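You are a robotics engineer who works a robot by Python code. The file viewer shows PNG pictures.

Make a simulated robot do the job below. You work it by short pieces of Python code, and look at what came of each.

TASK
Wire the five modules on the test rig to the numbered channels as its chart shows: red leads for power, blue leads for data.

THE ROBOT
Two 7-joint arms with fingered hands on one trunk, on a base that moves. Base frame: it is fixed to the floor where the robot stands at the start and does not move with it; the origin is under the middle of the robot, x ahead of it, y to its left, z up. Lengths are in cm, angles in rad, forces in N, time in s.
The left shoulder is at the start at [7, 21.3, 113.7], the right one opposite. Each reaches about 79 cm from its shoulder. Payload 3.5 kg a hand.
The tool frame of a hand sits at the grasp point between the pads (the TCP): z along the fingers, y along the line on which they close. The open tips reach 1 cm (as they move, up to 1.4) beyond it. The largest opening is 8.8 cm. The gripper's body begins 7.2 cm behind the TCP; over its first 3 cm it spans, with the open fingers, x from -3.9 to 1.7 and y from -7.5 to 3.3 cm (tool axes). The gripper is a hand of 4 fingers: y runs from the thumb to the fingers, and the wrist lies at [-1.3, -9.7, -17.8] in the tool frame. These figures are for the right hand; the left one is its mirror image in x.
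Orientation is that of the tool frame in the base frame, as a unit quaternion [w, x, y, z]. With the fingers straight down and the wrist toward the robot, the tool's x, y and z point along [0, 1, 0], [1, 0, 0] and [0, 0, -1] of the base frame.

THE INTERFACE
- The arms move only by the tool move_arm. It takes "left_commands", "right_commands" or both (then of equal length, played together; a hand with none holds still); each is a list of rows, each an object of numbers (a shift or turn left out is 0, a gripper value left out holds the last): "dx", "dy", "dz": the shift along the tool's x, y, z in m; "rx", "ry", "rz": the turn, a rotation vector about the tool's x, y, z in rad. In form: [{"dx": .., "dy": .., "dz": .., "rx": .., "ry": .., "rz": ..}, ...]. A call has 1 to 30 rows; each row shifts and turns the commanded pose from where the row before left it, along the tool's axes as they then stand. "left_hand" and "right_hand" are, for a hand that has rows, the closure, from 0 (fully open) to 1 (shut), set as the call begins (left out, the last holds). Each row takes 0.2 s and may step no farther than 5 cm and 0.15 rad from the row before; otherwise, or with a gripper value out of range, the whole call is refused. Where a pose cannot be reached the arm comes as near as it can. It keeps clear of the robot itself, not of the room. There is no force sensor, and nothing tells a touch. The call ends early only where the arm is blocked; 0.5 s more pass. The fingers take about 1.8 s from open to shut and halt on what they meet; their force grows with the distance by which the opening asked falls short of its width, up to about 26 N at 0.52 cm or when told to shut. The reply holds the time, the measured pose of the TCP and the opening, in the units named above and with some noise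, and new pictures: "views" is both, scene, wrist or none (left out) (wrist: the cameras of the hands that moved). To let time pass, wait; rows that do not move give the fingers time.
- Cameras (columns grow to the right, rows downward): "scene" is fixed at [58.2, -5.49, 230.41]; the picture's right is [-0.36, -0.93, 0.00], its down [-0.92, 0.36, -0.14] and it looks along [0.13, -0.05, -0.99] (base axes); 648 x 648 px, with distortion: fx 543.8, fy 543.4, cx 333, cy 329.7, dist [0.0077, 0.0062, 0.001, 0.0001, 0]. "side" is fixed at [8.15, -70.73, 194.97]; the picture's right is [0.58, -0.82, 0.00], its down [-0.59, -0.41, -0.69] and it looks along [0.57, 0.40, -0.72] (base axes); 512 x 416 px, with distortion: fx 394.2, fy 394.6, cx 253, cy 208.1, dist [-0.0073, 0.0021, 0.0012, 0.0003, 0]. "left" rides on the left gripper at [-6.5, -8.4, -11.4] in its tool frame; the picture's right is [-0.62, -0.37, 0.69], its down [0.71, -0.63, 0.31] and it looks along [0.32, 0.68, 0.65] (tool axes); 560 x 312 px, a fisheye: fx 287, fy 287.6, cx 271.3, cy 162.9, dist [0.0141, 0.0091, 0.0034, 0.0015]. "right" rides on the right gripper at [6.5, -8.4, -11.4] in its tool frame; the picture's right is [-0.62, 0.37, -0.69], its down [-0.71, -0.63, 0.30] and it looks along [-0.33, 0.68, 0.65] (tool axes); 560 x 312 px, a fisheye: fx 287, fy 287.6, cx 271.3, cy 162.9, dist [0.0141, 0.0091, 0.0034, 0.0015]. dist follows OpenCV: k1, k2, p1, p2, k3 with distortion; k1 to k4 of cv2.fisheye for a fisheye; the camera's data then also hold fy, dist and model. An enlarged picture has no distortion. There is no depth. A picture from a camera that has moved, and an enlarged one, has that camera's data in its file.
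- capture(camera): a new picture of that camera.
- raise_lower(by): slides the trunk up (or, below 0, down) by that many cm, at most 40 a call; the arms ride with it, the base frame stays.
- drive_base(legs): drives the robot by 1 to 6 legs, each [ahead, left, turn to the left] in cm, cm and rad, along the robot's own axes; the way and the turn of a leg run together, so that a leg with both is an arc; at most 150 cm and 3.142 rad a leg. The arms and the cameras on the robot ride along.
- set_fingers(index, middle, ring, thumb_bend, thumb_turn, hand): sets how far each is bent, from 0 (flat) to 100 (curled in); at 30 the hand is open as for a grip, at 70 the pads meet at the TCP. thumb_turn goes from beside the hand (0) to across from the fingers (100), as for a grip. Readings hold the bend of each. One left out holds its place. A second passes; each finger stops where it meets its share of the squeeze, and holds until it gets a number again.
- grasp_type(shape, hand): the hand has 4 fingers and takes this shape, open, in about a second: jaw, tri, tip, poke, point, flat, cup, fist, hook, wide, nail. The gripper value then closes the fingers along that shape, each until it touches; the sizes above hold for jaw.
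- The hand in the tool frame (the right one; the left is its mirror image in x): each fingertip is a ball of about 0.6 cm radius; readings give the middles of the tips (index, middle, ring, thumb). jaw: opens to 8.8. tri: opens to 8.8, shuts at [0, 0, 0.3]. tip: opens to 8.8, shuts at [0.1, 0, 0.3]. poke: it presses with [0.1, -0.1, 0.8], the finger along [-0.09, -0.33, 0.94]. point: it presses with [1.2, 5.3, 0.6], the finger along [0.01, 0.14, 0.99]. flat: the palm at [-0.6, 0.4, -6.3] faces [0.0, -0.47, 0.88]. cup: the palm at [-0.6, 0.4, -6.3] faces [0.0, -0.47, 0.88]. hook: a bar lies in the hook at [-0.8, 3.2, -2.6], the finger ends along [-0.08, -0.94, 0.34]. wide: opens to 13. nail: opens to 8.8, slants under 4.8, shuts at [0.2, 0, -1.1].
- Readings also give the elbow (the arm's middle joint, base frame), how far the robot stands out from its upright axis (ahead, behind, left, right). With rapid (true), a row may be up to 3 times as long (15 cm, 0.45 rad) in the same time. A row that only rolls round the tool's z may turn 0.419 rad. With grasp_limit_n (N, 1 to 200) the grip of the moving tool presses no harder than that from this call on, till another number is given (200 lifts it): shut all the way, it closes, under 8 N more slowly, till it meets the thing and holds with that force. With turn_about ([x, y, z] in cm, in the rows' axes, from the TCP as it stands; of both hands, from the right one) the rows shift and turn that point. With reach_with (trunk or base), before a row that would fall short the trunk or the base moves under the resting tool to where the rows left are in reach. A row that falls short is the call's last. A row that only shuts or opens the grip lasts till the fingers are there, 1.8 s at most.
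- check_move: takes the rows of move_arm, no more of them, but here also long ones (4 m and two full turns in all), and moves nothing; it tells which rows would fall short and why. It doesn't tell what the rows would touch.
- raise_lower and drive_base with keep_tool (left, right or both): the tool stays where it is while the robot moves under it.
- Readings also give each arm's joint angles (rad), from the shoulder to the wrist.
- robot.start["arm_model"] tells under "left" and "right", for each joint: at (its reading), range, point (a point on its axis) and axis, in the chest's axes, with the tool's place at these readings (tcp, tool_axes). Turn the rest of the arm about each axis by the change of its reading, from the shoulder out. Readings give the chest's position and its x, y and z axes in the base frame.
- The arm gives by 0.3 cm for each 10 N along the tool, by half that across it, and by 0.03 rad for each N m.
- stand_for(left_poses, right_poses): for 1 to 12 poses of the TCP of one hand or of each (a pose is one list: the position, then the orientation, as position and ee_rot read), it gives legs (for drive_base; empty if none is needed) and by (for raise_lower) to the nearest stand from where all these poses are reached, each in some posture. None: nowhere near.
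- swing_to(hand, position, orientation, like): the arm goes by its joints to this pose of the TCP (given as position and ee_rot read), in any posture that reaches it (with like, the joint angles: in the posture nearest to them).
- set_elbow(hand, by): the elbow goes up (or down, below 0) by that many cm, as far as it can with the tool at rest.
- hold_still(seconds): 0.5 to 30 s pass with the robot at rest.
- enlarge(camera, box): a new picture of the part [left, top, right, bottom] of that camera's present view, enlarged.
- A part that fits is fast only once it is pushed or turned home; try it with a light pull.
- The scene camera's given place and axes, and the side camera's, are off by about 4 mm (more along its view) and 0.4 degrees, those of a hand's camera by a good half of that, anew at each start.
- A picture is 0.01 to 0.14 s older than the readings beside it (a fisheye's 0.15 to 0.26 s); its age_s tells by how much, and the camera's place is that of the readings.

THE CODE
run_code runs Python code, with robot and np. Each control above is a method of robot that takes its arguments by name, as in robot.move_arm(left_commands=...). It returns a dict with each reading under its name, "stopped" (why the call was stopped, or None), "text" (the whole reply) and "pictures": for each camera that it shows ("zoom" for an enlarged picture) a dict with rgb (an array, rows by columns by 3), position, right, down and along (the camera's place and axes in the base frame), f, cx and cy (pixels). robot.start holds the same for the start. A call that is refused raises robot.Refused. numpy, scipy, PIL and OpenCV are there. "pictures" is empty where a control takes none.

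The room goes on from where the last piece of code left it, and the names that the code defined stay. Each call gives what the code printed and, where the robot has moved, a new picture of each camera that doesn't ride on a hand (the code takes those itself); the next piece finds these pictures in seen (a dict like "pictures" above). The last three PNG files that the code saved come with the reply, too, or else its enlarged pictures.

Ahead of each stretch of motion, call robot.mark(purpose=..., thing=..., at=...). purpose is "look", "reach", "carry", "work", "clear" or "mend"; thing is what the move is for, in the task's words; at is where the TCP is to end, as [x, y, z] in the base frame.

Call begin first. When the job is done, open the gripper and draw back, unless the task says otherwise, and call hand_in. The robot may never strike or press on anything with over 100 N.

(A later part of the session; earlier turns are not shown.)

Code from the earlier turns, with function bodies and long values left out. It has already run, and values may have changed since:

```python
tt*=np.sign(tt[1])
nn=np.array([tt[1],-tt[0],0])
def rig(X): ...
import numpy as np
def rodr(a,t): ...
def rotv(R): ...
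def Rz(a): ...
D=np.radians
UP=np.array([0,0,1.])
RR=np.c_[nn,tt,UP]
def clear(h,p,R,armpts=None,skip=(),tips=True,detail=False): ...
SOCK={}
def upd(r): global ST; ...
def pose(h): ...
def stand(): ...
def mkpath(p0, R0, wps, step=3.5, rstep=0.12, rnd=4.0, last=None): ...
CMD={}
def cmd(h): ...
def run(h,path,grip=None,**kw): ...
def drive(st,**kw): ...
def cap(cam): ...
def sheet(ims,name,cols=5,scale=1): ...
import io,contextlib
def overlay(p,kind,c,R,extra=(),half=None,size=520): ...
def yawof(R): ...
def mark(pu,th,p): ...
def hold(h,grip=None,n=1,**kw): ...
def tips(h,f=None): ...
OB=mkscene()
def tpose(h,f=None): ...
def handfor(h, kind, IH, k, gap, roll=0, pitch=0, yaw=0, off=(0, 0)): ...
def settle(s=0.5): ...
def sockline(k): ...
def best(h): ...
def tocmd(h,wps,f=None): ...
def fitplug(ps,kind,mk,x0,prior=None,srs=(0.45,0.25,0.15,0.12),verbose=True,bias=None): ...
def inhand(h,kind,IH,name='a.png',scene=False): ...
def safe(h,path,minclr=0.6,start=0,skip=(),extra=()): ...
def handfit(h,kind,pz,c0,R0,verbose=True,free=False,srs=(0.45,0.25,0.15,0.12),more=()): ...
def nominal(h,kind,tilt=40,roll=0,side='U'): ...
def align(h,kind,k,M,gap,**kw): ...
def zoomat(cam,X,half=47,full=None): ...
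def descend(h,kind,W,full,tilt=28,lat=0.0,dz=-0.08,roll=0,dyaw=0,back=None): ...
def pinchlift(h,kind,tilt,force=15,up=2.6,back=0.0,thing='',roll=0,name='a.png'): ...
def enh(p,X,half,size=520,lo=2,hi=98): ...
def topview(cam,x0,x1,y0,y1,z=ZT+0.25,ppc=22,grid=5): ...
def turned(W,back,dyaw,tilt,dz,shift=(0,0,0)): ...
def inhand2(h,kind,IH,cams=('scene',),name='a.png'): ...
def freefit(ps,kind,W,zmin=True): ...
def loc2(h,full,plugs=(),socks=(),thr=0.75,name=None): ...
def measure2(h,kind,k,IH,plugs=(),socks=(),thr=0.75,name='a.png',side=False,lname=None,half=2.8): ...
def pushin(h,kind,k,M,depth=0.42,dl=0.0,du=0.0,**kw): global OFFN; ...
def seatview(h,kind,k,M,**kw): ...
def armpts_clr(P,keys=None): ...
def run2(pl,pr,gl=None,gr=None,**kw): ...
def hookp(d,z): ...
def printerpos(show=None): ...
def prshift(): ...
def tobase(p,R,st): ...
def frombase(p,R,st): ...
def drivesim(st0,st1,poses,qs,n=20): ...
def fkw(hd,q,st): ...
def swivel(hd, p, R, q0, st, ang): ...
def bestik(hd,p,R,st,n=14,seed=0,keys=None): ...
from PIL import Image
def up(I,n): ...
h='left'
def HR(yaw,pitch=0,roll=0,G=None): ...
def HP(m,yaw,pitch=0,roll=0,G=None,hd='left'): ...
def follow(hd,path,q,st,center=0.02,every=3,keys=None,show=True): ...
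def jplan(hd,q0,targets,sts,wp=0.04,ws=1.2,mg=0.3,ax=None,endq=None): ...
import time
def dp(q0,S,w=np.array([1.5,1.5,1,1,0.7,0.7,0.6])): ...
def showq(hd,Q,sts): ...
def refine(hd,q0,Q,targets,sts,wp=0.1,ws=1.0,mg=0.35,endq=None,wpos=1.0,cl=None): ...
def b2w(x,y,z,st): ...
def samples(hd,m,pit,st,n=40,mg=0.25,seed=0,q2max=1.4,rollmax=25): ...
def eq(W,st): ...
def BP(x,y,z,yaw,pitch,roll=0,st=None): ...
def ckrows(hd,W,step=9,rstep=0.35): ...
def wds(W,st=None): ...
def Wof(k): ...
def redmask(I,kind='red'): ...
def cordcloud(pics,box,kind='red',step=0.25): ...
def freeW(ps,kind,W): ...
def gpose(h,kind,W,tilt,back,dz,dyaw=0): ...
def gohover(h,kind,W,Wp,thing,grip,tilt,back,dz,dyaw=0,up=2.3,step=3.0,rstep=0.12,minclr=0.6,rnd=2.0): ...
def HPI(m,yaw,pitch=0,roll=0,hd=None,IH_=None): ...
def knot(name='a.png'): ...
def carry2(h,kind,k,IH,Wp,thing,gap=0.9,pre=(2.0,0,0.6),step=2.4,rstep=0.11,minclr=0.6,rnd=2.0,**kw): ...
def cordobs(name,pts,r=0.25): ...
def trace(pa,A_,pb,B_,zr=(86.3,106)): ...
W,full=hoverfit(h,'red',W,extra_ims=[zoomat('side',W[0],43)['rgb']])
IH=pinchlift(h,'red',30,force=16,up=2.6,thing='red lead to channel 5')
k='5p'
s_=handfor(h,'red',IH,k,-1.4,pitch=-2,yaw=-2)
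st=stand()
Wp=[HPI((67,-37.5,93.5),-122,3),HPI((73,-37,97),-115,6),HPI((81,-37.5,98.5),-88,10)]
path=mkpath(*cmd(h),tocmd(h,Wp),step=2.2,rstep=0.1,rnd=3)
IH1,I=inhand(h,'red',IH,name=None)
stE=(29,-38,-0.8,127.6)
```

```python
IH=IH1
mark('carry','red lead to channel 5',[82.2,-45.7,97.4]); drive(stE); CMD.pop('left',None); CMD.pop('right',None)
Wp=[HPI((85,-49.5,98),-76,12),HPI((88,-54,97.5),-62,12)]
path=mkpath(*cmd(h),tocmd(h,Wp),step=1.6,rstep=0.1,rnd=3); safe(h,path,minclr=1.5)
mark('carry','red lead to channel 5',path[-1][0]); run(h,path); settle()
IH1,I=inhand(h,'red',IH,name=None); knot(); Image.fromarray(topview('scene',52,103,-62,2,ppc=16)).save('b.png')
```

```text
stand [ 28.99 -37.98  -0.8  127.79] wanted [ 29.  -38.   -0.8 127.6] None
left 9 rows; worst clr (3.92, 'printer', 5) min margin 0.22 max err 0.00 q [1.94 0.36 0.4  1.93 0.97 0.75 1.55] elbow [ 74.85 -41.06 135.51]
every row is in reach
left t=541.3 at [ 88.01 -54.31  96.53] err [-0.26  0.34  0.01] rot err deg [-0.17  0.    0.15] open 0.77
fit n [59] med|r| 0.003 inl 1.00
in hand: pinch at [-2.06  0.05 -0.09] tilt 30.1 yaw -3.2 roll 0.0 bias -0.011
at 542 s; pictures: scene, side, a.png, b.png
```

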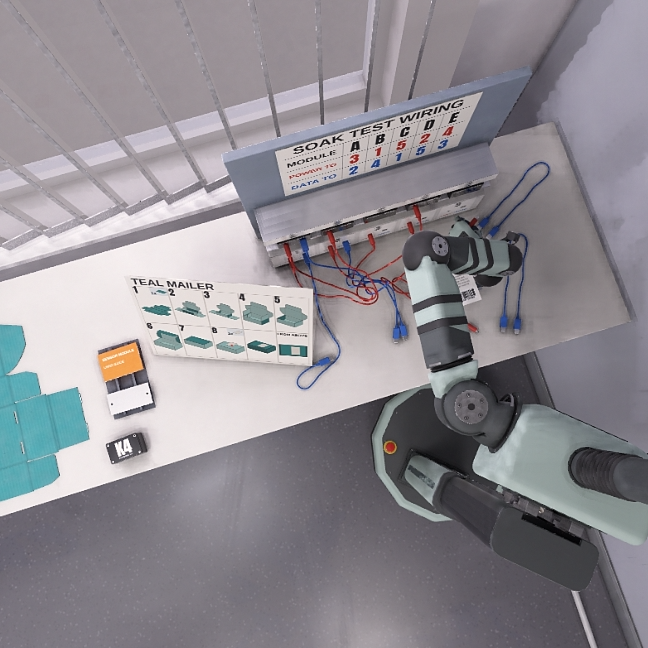

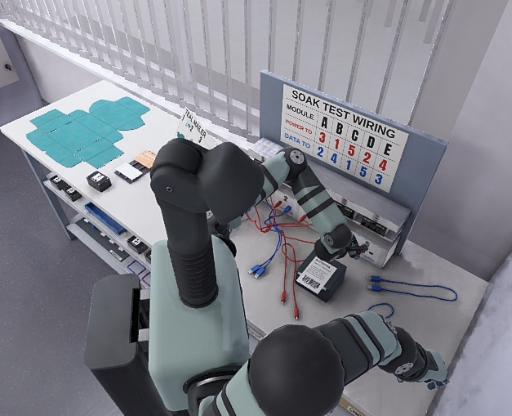

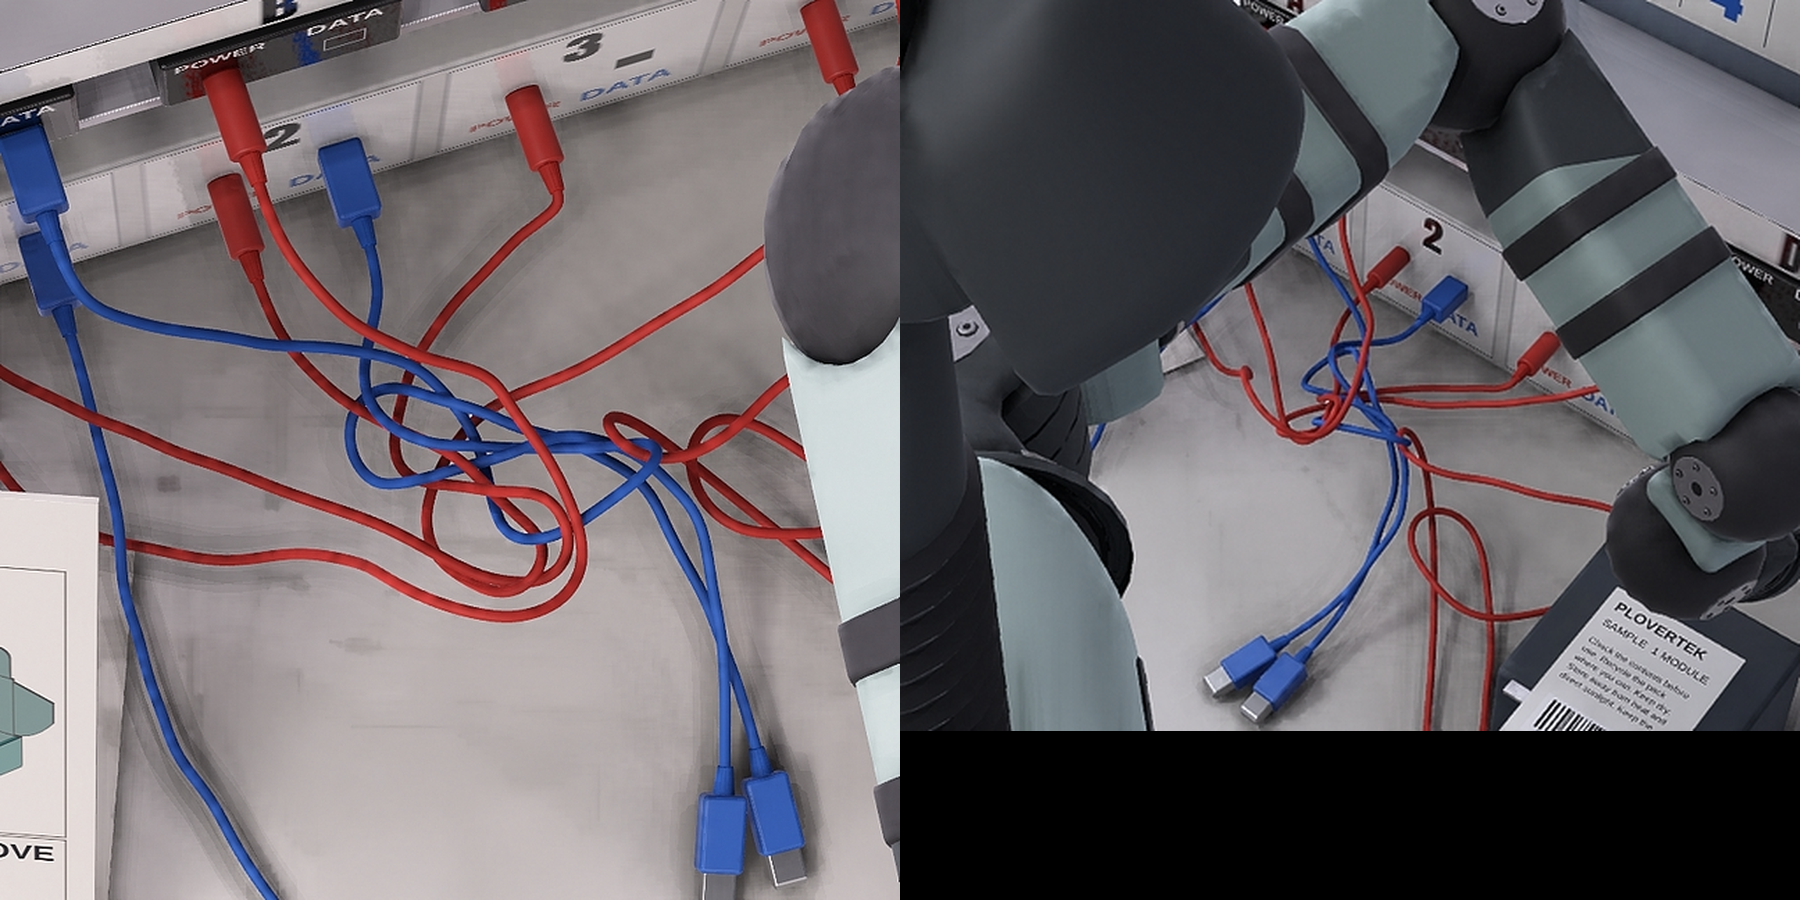

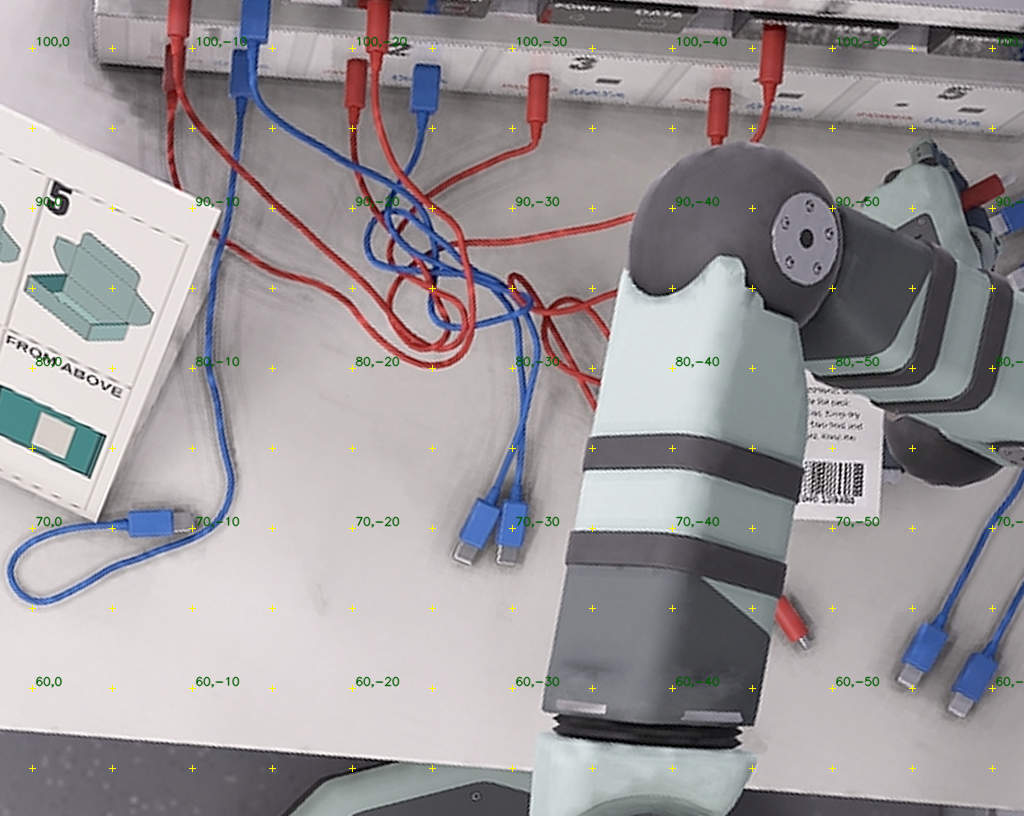

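```python
IH=IH1
for kk in [x for x in OB if x.startswith('cordR5') or x.startswith('cordR4')]: OB.pop(kk)
carry2(h,'red',k,IH,[HPI((89.8,-53.3,96.5),-30,7)],'red lead to channel 5',step=1.6,pre=(0.3,0,2.2),rnd=1.2,pitch=-2,yaw=-1.5)
KM=dict(plugs=['4p','3p'],socks=['5p','4d','5d'])
M=measure2(h,'red',k,IH,**KM)
```

```text
seated clr {'table': 4.2, 'rig': 1.5, 'printer': 2.5, 'label': 4.8, 'rigtop': 1.4, 'mod4': 2.2}
left 12 rows; worst clr (1.11, 'printer', 11) min margin 0.29 max err 0.00 q [ 1.55 -0.12  0.07  0.97  1.07 -0.52  2.03] elbow [ 67.09 -51.58 124.51]
every row is in reach
left t=544.9 at [ 91.86 -52.43  89.94] err [-0.12  0.06  0.09] rot err deg [ 0.2  -0.16 -0.27] open 0.66
loc2 [('4p', 60, 0.022), ('3p', 60, 0.027), ('5p', array([0.01, 0.  ])), ('4d', array([0.01, 0.02])), ('5d', array([-0.  , -0.01]))] shift [ 0.08 -0.06 -0.03] rot [ 0.04 -0.03  0.03]
wrist tip vs 5p : depth -0.80 left -0.46 up 0.02 | yaw -7.3 pitch 1.1 roll 0.6 | face gap 1.67
fit n [61, 48] med|r| 0.005 inl 0.96
in hand: pinch at [-2.02  0.01  0.05] tilt 27.2 yaw -11.2 roll 0.6 bias -0.008
both  tip vs 5p : depth -0.81 left -0.57 up 0.18 | yaw -9.9 pitch 4.9 roll 0.7 | face gap 1.68
at 550 s; pictures: scene, side, a.png
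```

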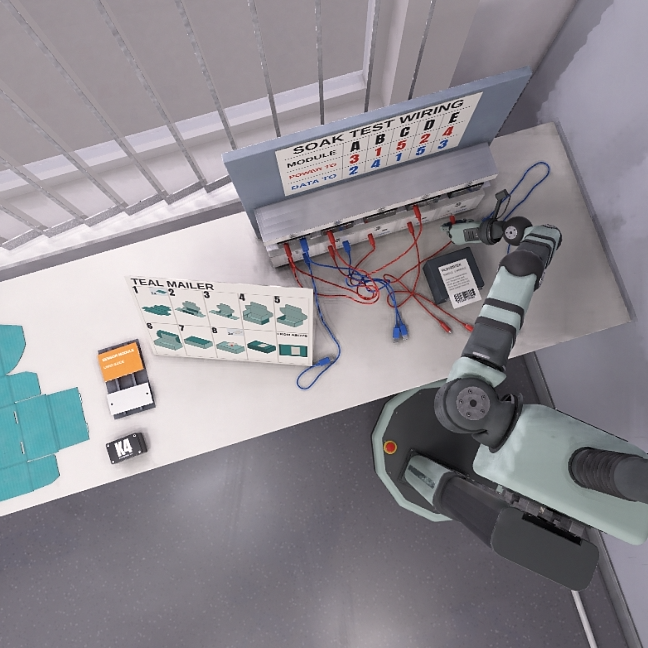

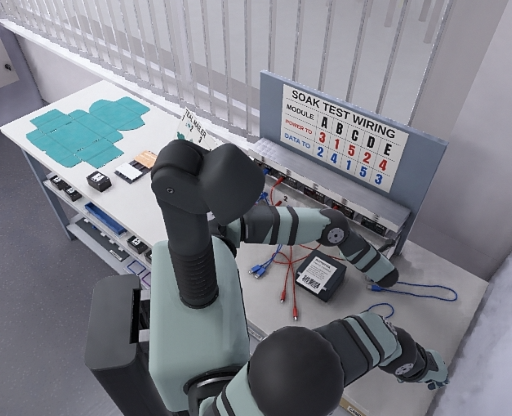

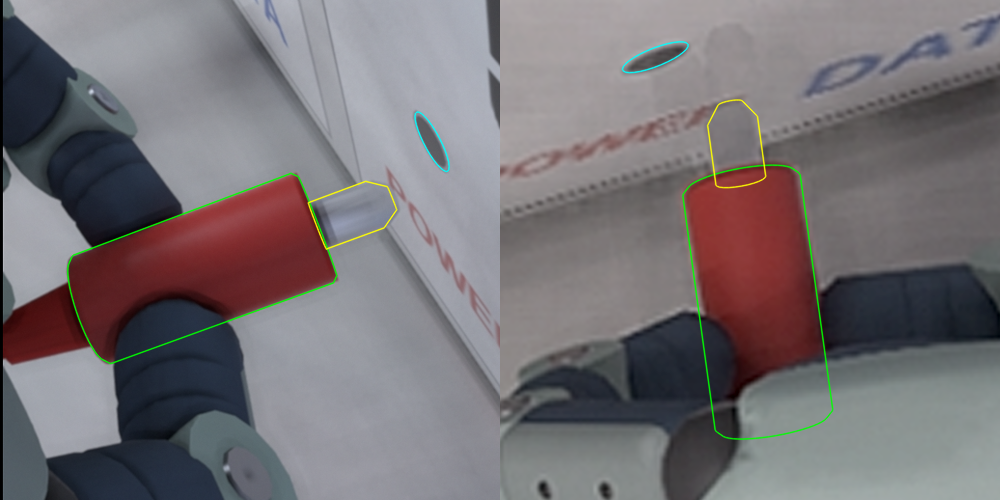

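```python
for yw,pt in((-3,-4),(-4,-4),(-5,-3),(-4,-6)): print(yw,pt,clear(h,*handfor(h,'red',M['IHb'],k,-1.2,pitch=pt,yaw=yw),detail=True))
align(h,'red',k,M,0.25,pitch=-4,yaw=-3.5)
M=measure2(h,'red',k,M['IHb'],**KM)
```

```text
-3 -4 {'table': 4.2, 'rig': 0.8, 'printer': 3.0, 'label': 5.5, 'rigtop': -0.2, 'mod4': 1.3}
-4 -4 {'table': 4.2, 'rig': 0.8, 'printer': 3.0, 'label': 5.5, 'rigtop': -0.1, 'mod4': 1.3}
-5 -3 {'table': 4.3, 'rig': 0.9, 'printer': 3.1, 'label': 5.5, 'rigtop': -0.1, 'mod4': 1.3, 'plug4p': 6.0}
-4 -6 {'table': 4.1, 'rig': 0.8, 'printer': 2.8, 'label': 5.3, 'rigtop': 0.4, 'mod4': 1.4}
seated clr {'table': 4.2, 'rig': 1.1, 'printer': 2.7, 'label': 5.2, 'rigtop': 0.2, 'mod4': 1.4}
left t=556.0 at [ 92.48 -52.11  89.85] err [0.   0.14 0.15] rot err deg [-0.03 -0.23 -0.32] open 0.6
loc2 [('4p', 60, 0.022), ('3p', 61, 0.022), ('5p', array([ 0., -0.])), ('4d', array([0.01, 0.02])), ('5d', array([-0.01, -0.  ]))] shift [-0.04  0.01 -0.03] rot [ 0.05 -0.13  0.05]
wrist tip vs 5p : depth -0.23 left -0.23 up -0.30 | yaw -6.4 pitch 3.0 roll -0.6 | face gap 1.10
fit n [57, 41] med|r| 0.013 inl 0.93
in hand: pinch at [-1.95 -0.07  0.49] tilt 28.9 yaw -13.3 roll 0.2 bias -0.001
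both  tip vs 5p : depth -0.23 left -0.05 up -0.57 | yaw -5.5 pitch 2.3 roll -0.6 | face gap 1.11
at 562 s; pictures: scene, side, a.png
```

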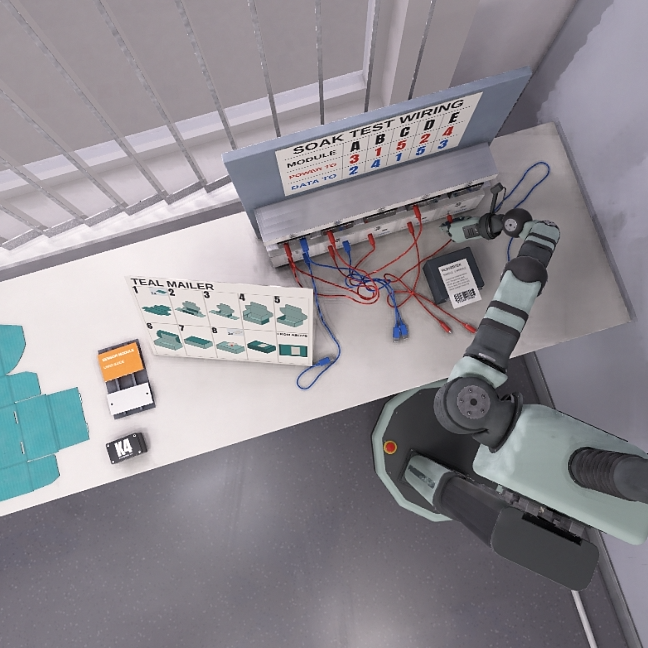

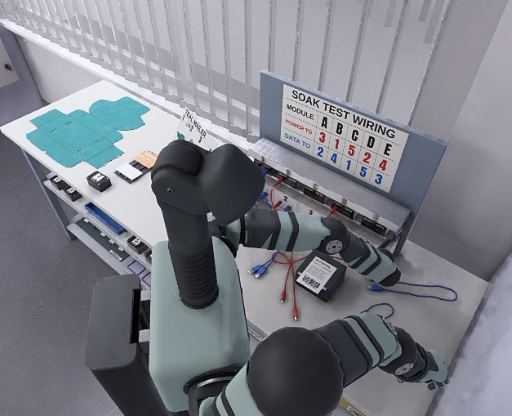

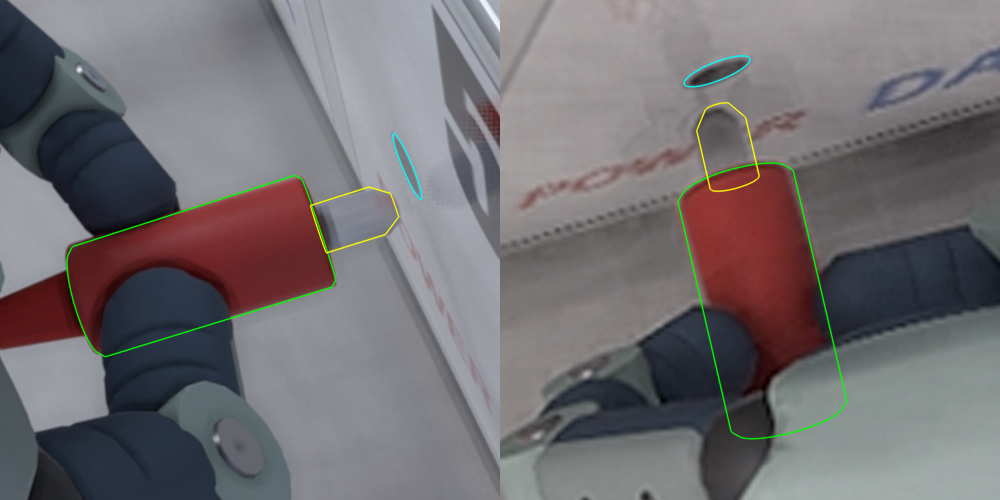

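```python
t0=time.time(); full=M['full']; cW=M['Wb'][0]
sc=zoomat('scene',SOCK[k],54); pz=zoomat(h,cW-nn*0.6,58,full); pz['dx']=full['dx']
ok=False
try:
    with contextlib.redirect_stdout(io.StringIO()) as f_: IHq,Wq=handfit(h,'red',pz,*M['IHb'],more=[sc],srs=(0.3,0.18))
    e=RR.T@(Wq[0]+Wq[1][:,0]*0.88-SOCK[k]); print(f_.getvalue(),e,time.time()-t0); ok='inl 0.9' in f_.getvalue() or 'inl 1.0' in f_.getvalue() or 'inl 0.8' in f_.getvalue()
except Exception as ex: print(ex)
if ok and abs(e[1])<0.5 and -1.1<e[2]<0:
    OFFN=RR.T@(CMD[h][0]-tpose(h,full)[0]); p0,R0=cmd(h); a=p0-tt*e[1]-UP*(e[2]-0.02)+nn*max(0,-e[0]-0.2)
    mark('work','plug into 5p',a+nn*1.0)
    run(h,[(a,R0),(a,R0),(a+nn*0.3,R0),(a+nn*0.6,R0),(a+nn*0.85-tt*0.05,R0)])
sc2=zoomat('scene',SOCK[k],54); pz2=zoomat(h,SOCK[k]-nn*1.5,62,cap(h))
sheet([enh(x,SOCK[k]-nn*1.5,3.2,480,lo=0,hi=100)[0] for x in(pz,sc,pz2,sc2)],'a.png',4)
```

```text
fit n [56, 44] med|r| 0.015 inl 0.88
in hand: pinch at [-1.9  -0.09  0.67] tilt 30.5 yaw -14.9 roll -0.2 bias -0.001
 [-0.3  -0.12 -0.83] 18.276748418807983
left t=568.0 at [ 93.26 -52.09  90.77] err [-0.17  0.17  0.22] rot err deg [-0.06 -0.23 -0.21] open 0.32
at 568 s; pictures: scene, side, a.png
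```

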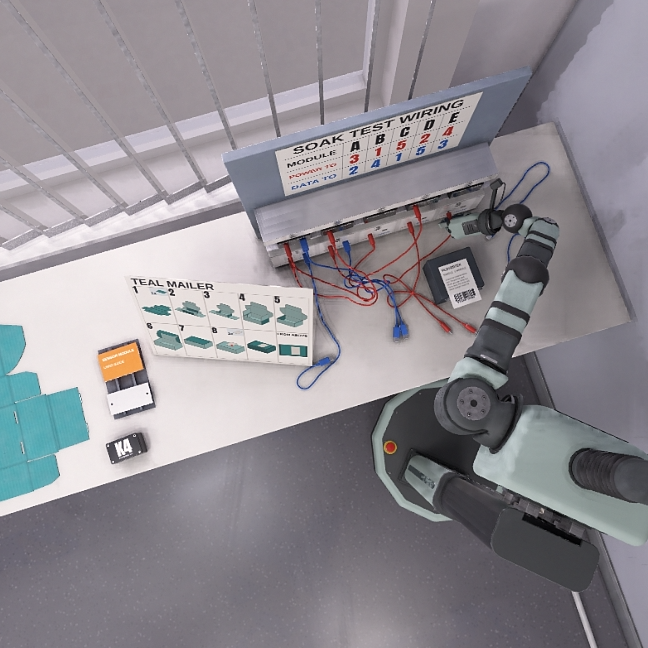

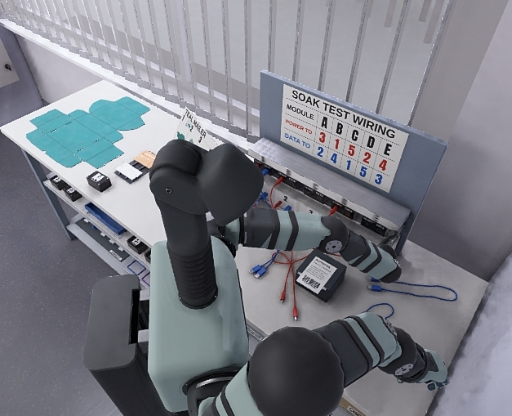

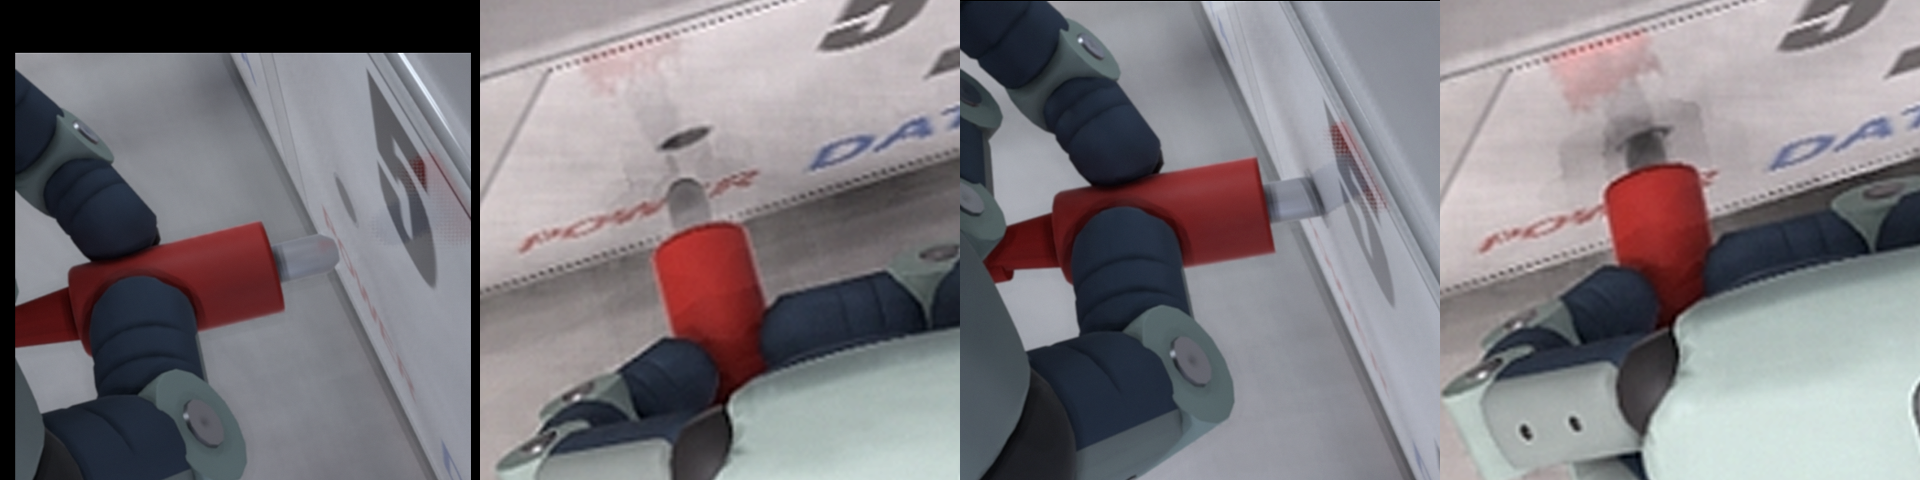

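```python
p0,R0=cmd(h)
run(h,[(p0-tt*0.25+nn*0.1-UP*0.05,R0),(p0-tt*0.5+nn*0.3-UP*0.1,R0),(p0-tt*0.62+nn*0.55-UP*0.12,R0),(p0-tt*0.65+nn*0.7-UP*0.12,R0)])
sc2=zoomat('scene',SOCK[k],54); full=cap(h); pz2=zoomat(h,SOCK[k]-nn*1.5,62,full)
sheet([enh(x,SOCK[k]-nn*1.5,3.2,560,lo=0,hi=100)[0] for x in(pz2,sc2)],'a.png',4); print(clear(h,*pose(h),detail=True))
```

```text
left t=569.3 at [ 93.99 -52.9   90.76] err [-0.09  0.06  0.33] rot err deg [-0.09 -0.82 -0.45] open 0.0
{'table': 5.0, 'rig': 0.7, 'printer': 3.4, 'label': 5.8, 'rigtop': -0.1, 'mod4': 1.9}
at 569 s; pictures: scene, side, a.png
```

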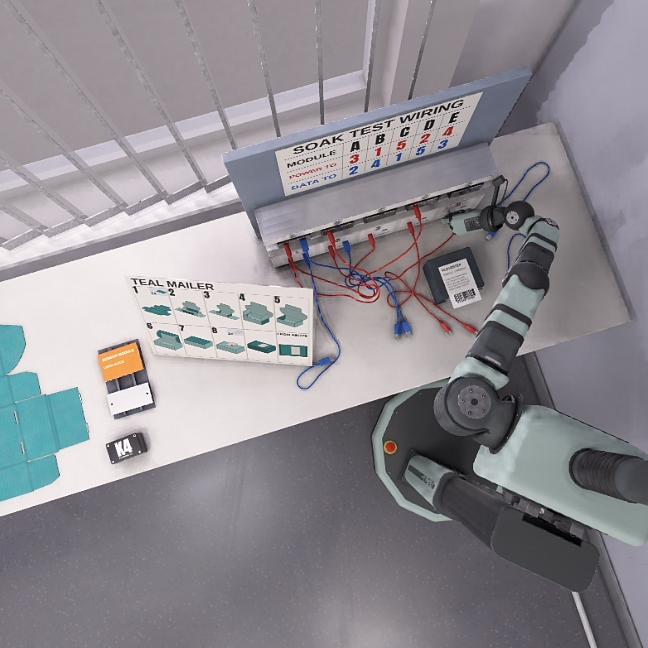

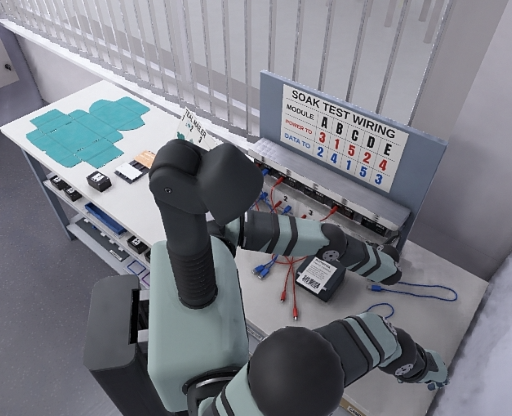

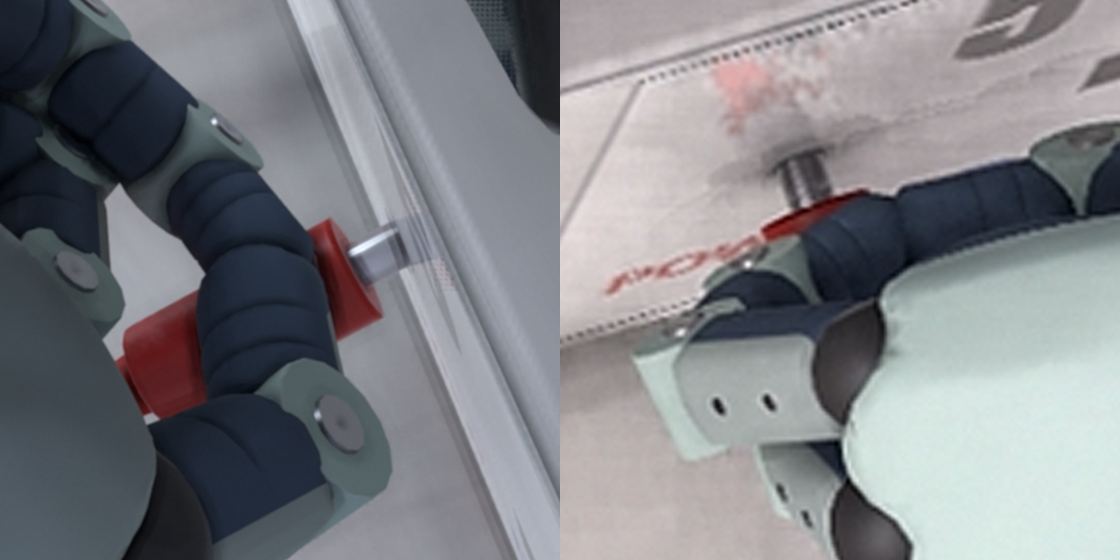

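```python
full=cap(h); pz2=zoomat(h,SOCK[k]-nn*2,75,full); sc2=zoomat('scene',SOCK[k],54)
def plugW(depth,yaw,pitch):
    R=Rz(D(yaw))@rodr(tt,D(-pitch))@RR; return SOCK[k]-R[:,0]*(0.88-depth),R
sheet([overlay(pz2,'red',*plugW(0.25,0,p_),size=480,half=3.5) for p_ in(15,25,35)]+[overlay(sc2,'red',*plugW(0.25,0,25),size=480,half=3.5)],'a.png',4)
Image.fromarray(up(full['rgb'],1400)).save('b.png'); print([rig(t) for t in tips(h,full)],ST['time'])
```

```text
[array([  1.51, -44.02,  91.85]), array([  1.6 , -44.82,  92.02])] 569.3
at 569 s; pictures: a.png, b.png
```

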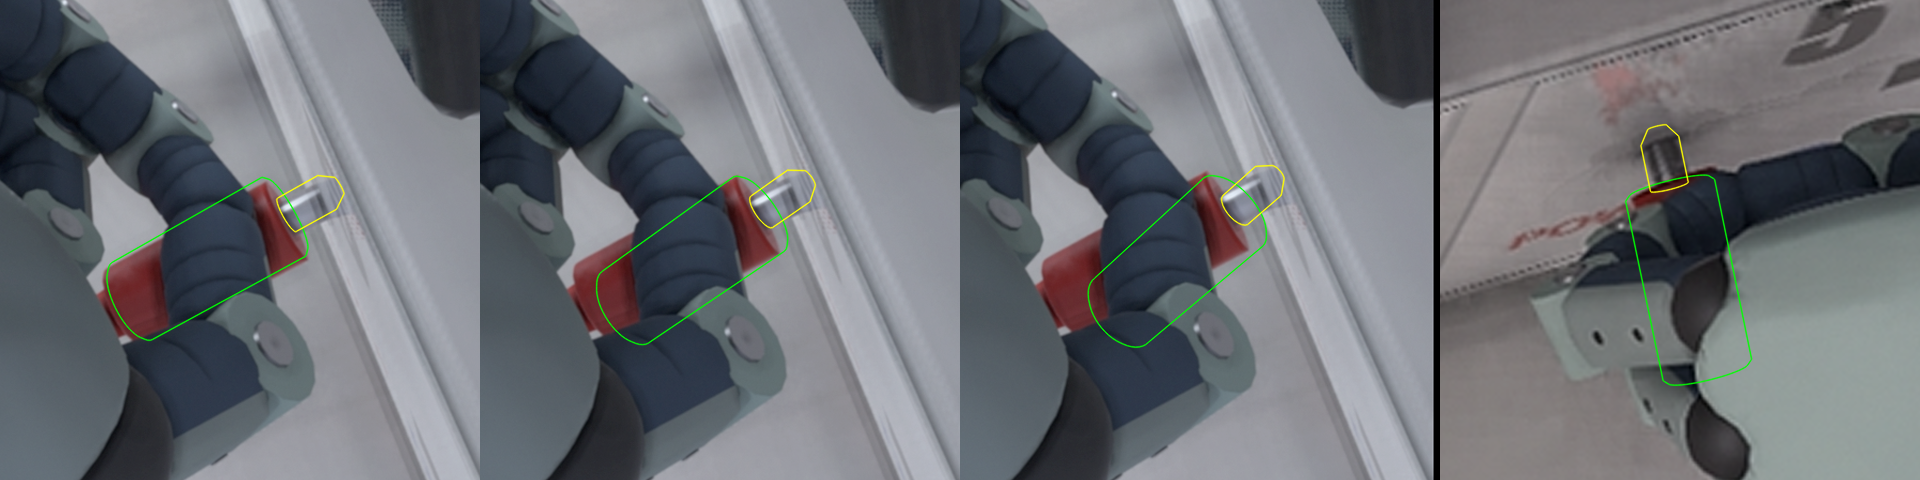

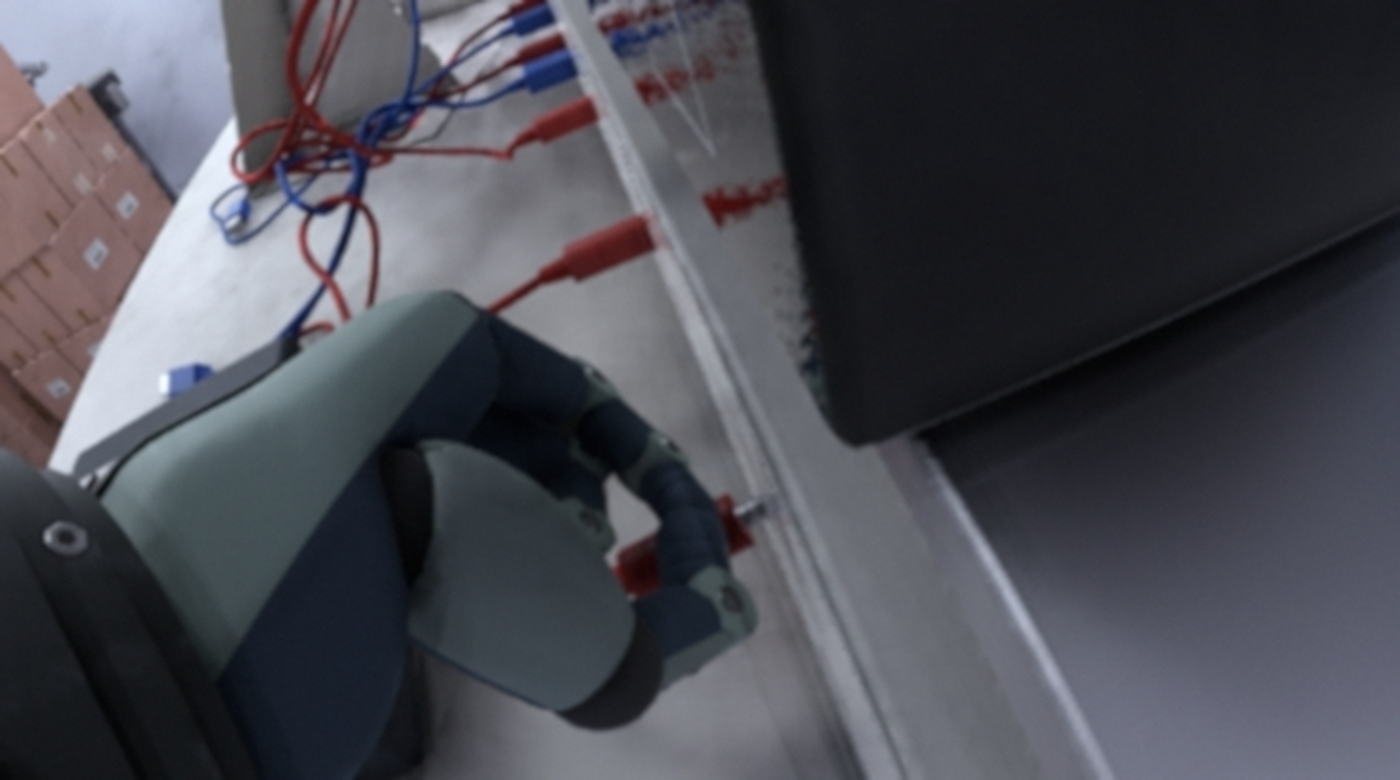

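```python
mark('mend','red plug at channel 5',cmd(h)[0]); hold(h,0.79,grasp_limit_n=5)
full=cap(h); pz2=zoomat(h,SOCK[k]-nn*2,75,full); sc2=zoomat('scene',SOCK[k],54)
sheet([enh(x,SOCK[k]-nn*2.5,4.5,640,lo=0,hi=100)[0] for x in(pz2,sc2)],'a.png',4); Image.fromarray(up(full['rgb'],1400)).save('b.png')
```

```text
open 2.12 tips [-0.21, 1.76, -0.98] [-0.26, -1.55, -1.06] None
at 571 s; pictures: scene, side, a.png, b.png
```

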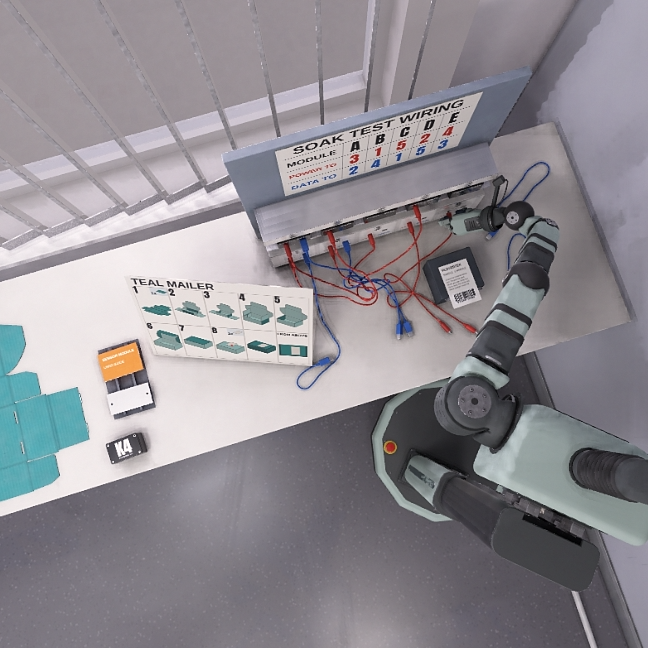

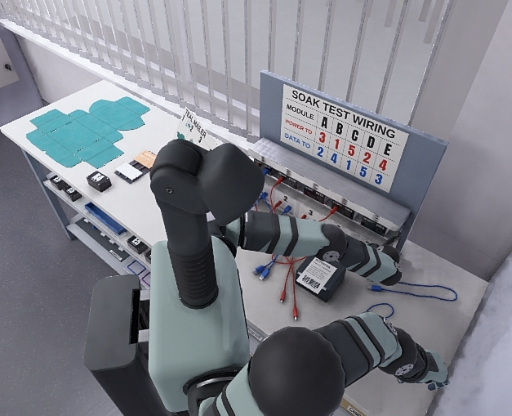

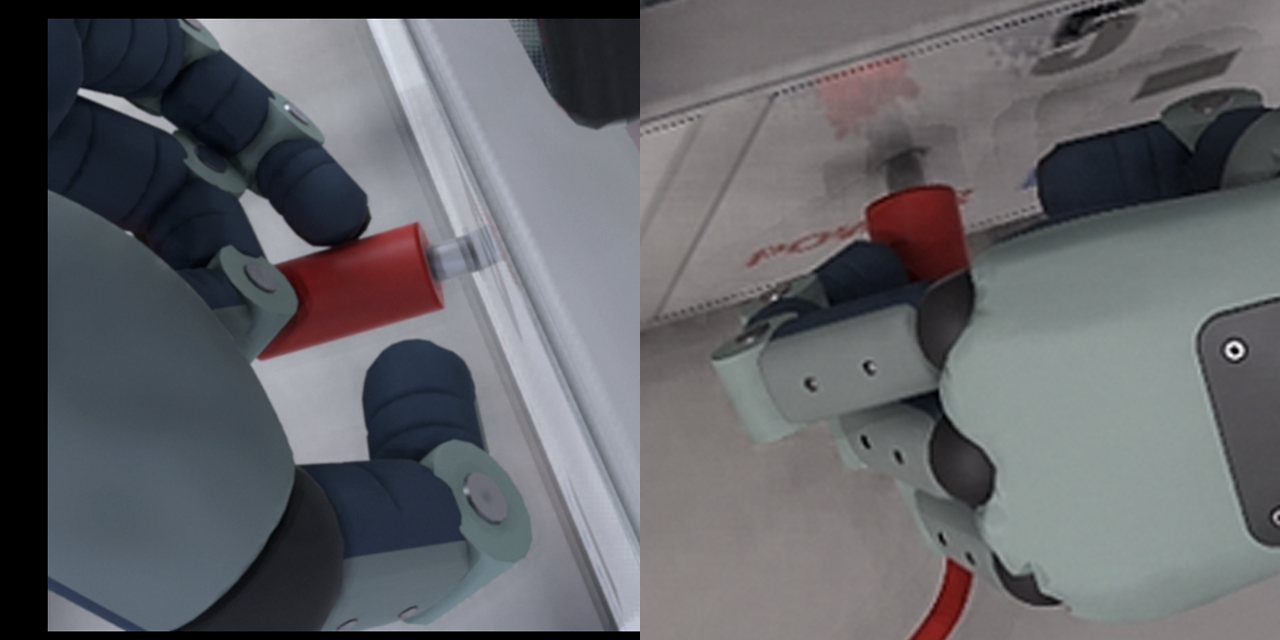

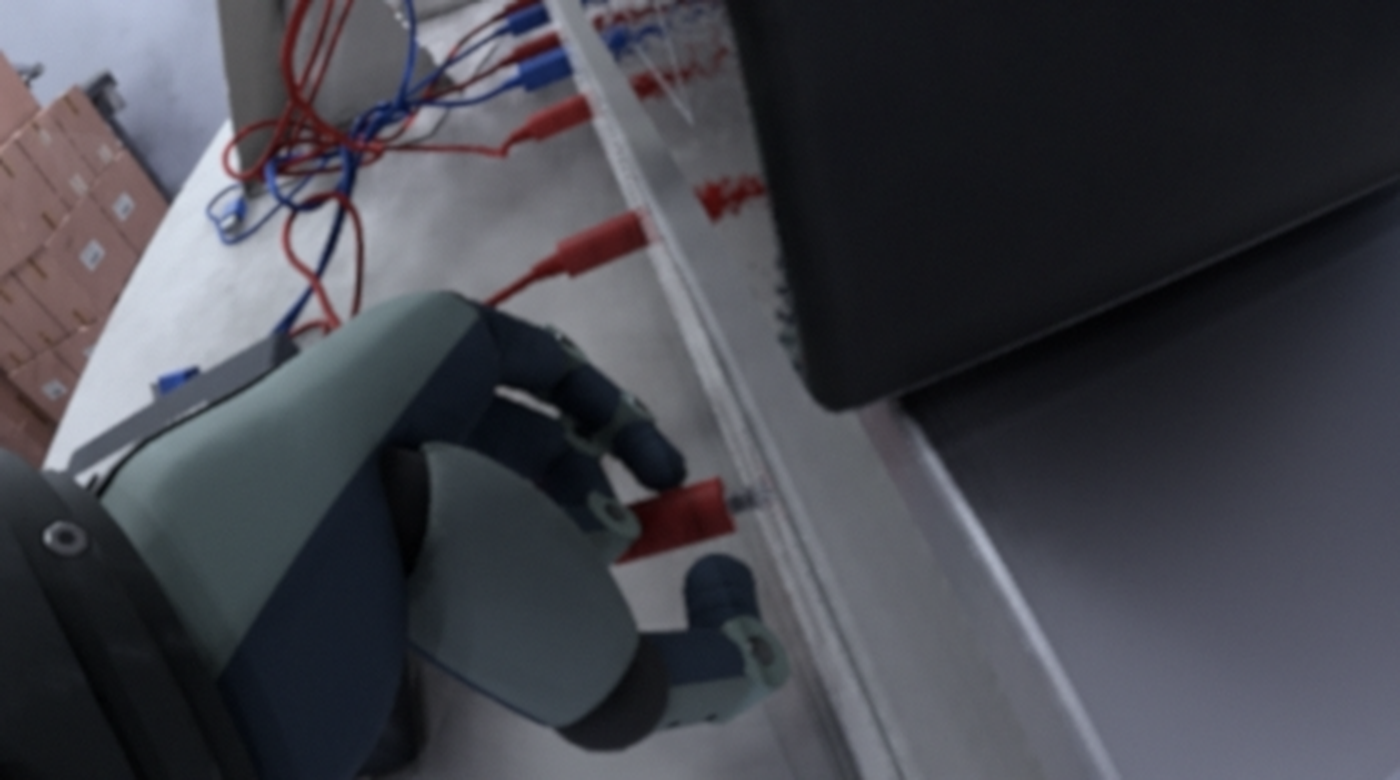

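```python
full=loc2(h,cap(h),['4p','3p'],[]); pz2=zoomat(h,SOCK[k]-nn*2,70,full); pz2['dx']=full['dx']; sc2=zoomat('scene',SOCK[k],54)
def mk(x):
    c,R=plugW(x[0],np.degrees(x[1]),np.degrees(x[2])); return c+tt*x[3]+UP*x[4],R
x=fitplug([pz2,sc2],'red',mk,np.array([0.28,D(-9),D(2),0,0,0]),lambda x:np.r_[(x[0]-0.28)/0.3,x[1]/0.3,x[2]/0.3,x[3:5]/0.04,x[5]/0.015],bias=5); W5=mk(x); print(x[0],np.degrees(x[1:3]),x[3:5])
print([W5[1].T@(t-W5[0]) for t in tips(h,full)]); pt_,Rt_=tpose(h,full); print(np.degrees(yawof(Rt_@nominal(h,'red',30)[1]))+4.55)
sheet([overlay(p,'red',*W5,size=560,half=3.2,extra=[sockline(k)]) for p in(pz2,sc2)],'a.png',2)
```

```text
loc2 [('4p', 60, 0.018), ('3p', 61, 0.023)] shift [ 0.05 -0.01 -0.04] rot [-0.08  0.1   0.08]
fit n [56, 28] med|r| 0.007 inl 0.96
0.23311504060671043 [-6.45  1.21] [0.06 0.01]
[array([-1.16,  1.15,  0.46]), array([-0.37, -2.06,  0.6 ])]
7.237492883318874
at 571 s; pictures: a.png
```

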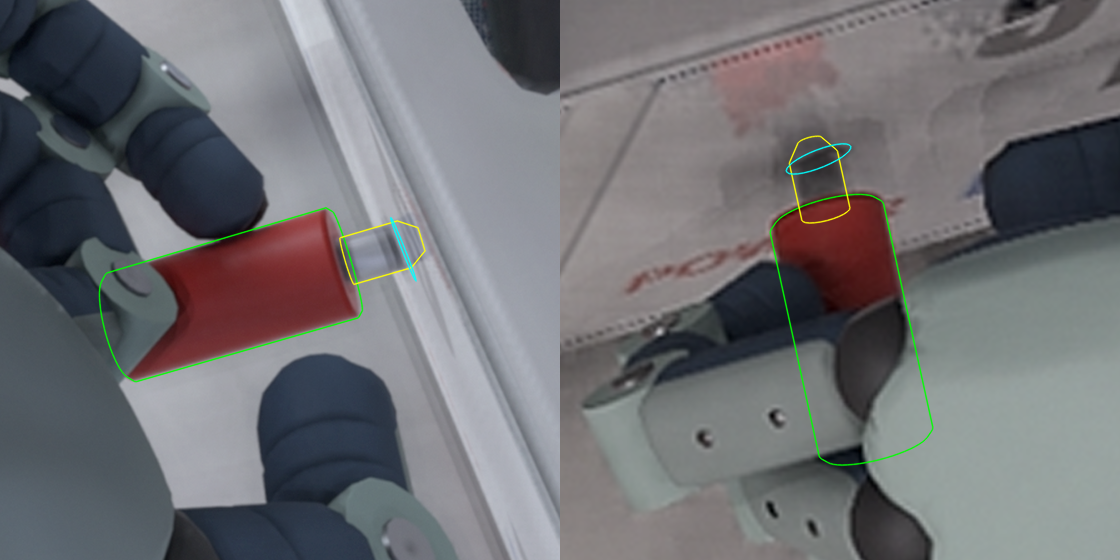

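```python
print('err',RR.T@(pose(h)[0]-CMD[h][0]),np.degrees(rotv(CMD[h][1].T@pose(h)[1])))
ti=tips(h,full)[0]+(CMD[h][0]-pt_); p0,R0=cmd(h)
def about(p,R,piv,Q,sh=0): return piv+Q@(p-piv)+sh,Q@R
path=[about(p0,R0,ti,Rz(D(-12*t)),-tt*0.05*t) for t in (0.15,0.35,0.55,0.75,0.9,1)]
mark('mend','red plug at channel 5',path[-1][0]+nn*0.5); run(h,path); hold(h,1.0,grasp_limit_n=6)
p0,R0=cmd(h); run(h,[(p0+nn*a-tt*b,R0) for a,b in((0.15,0.04),(0.35,0.08),(0.55,0.1),(0.72,0.1))],grip=1.0,grasp_limit_n=8)
full=cap(h); pz2=zoomat(h,SOCK[k]-nn*2,70,full); sc2=zoomat('scene',SOCK[k],54)
sheet([enh(x,SOCK[k]-nn*1.8,3.2,640,lo=0,hi=100)[0] for x in(pz2,sc2)],'a.png',4)
```

```text
err [-0.04  0.11  0.25] [ 0.42 -0.91  0.55]
left t=572.6 at [ 93.53 -52.84  90.62] err [-0.17  0.22  0.19] rot err deg [-0.2  -0.05 -0.26] open 1.98
open 0.86 tips [-0.14, 1.21, -1.25] [-0.19, -0.29, -1.34] None
left t=578.0 at [ 94.23 -53.11  90.6 ] err [-0.18  0.11  0.17] rot err deg [-0.14  0.09 -0.  ] open 0.0
at 578 s; pictures: scene, side, a.png
```

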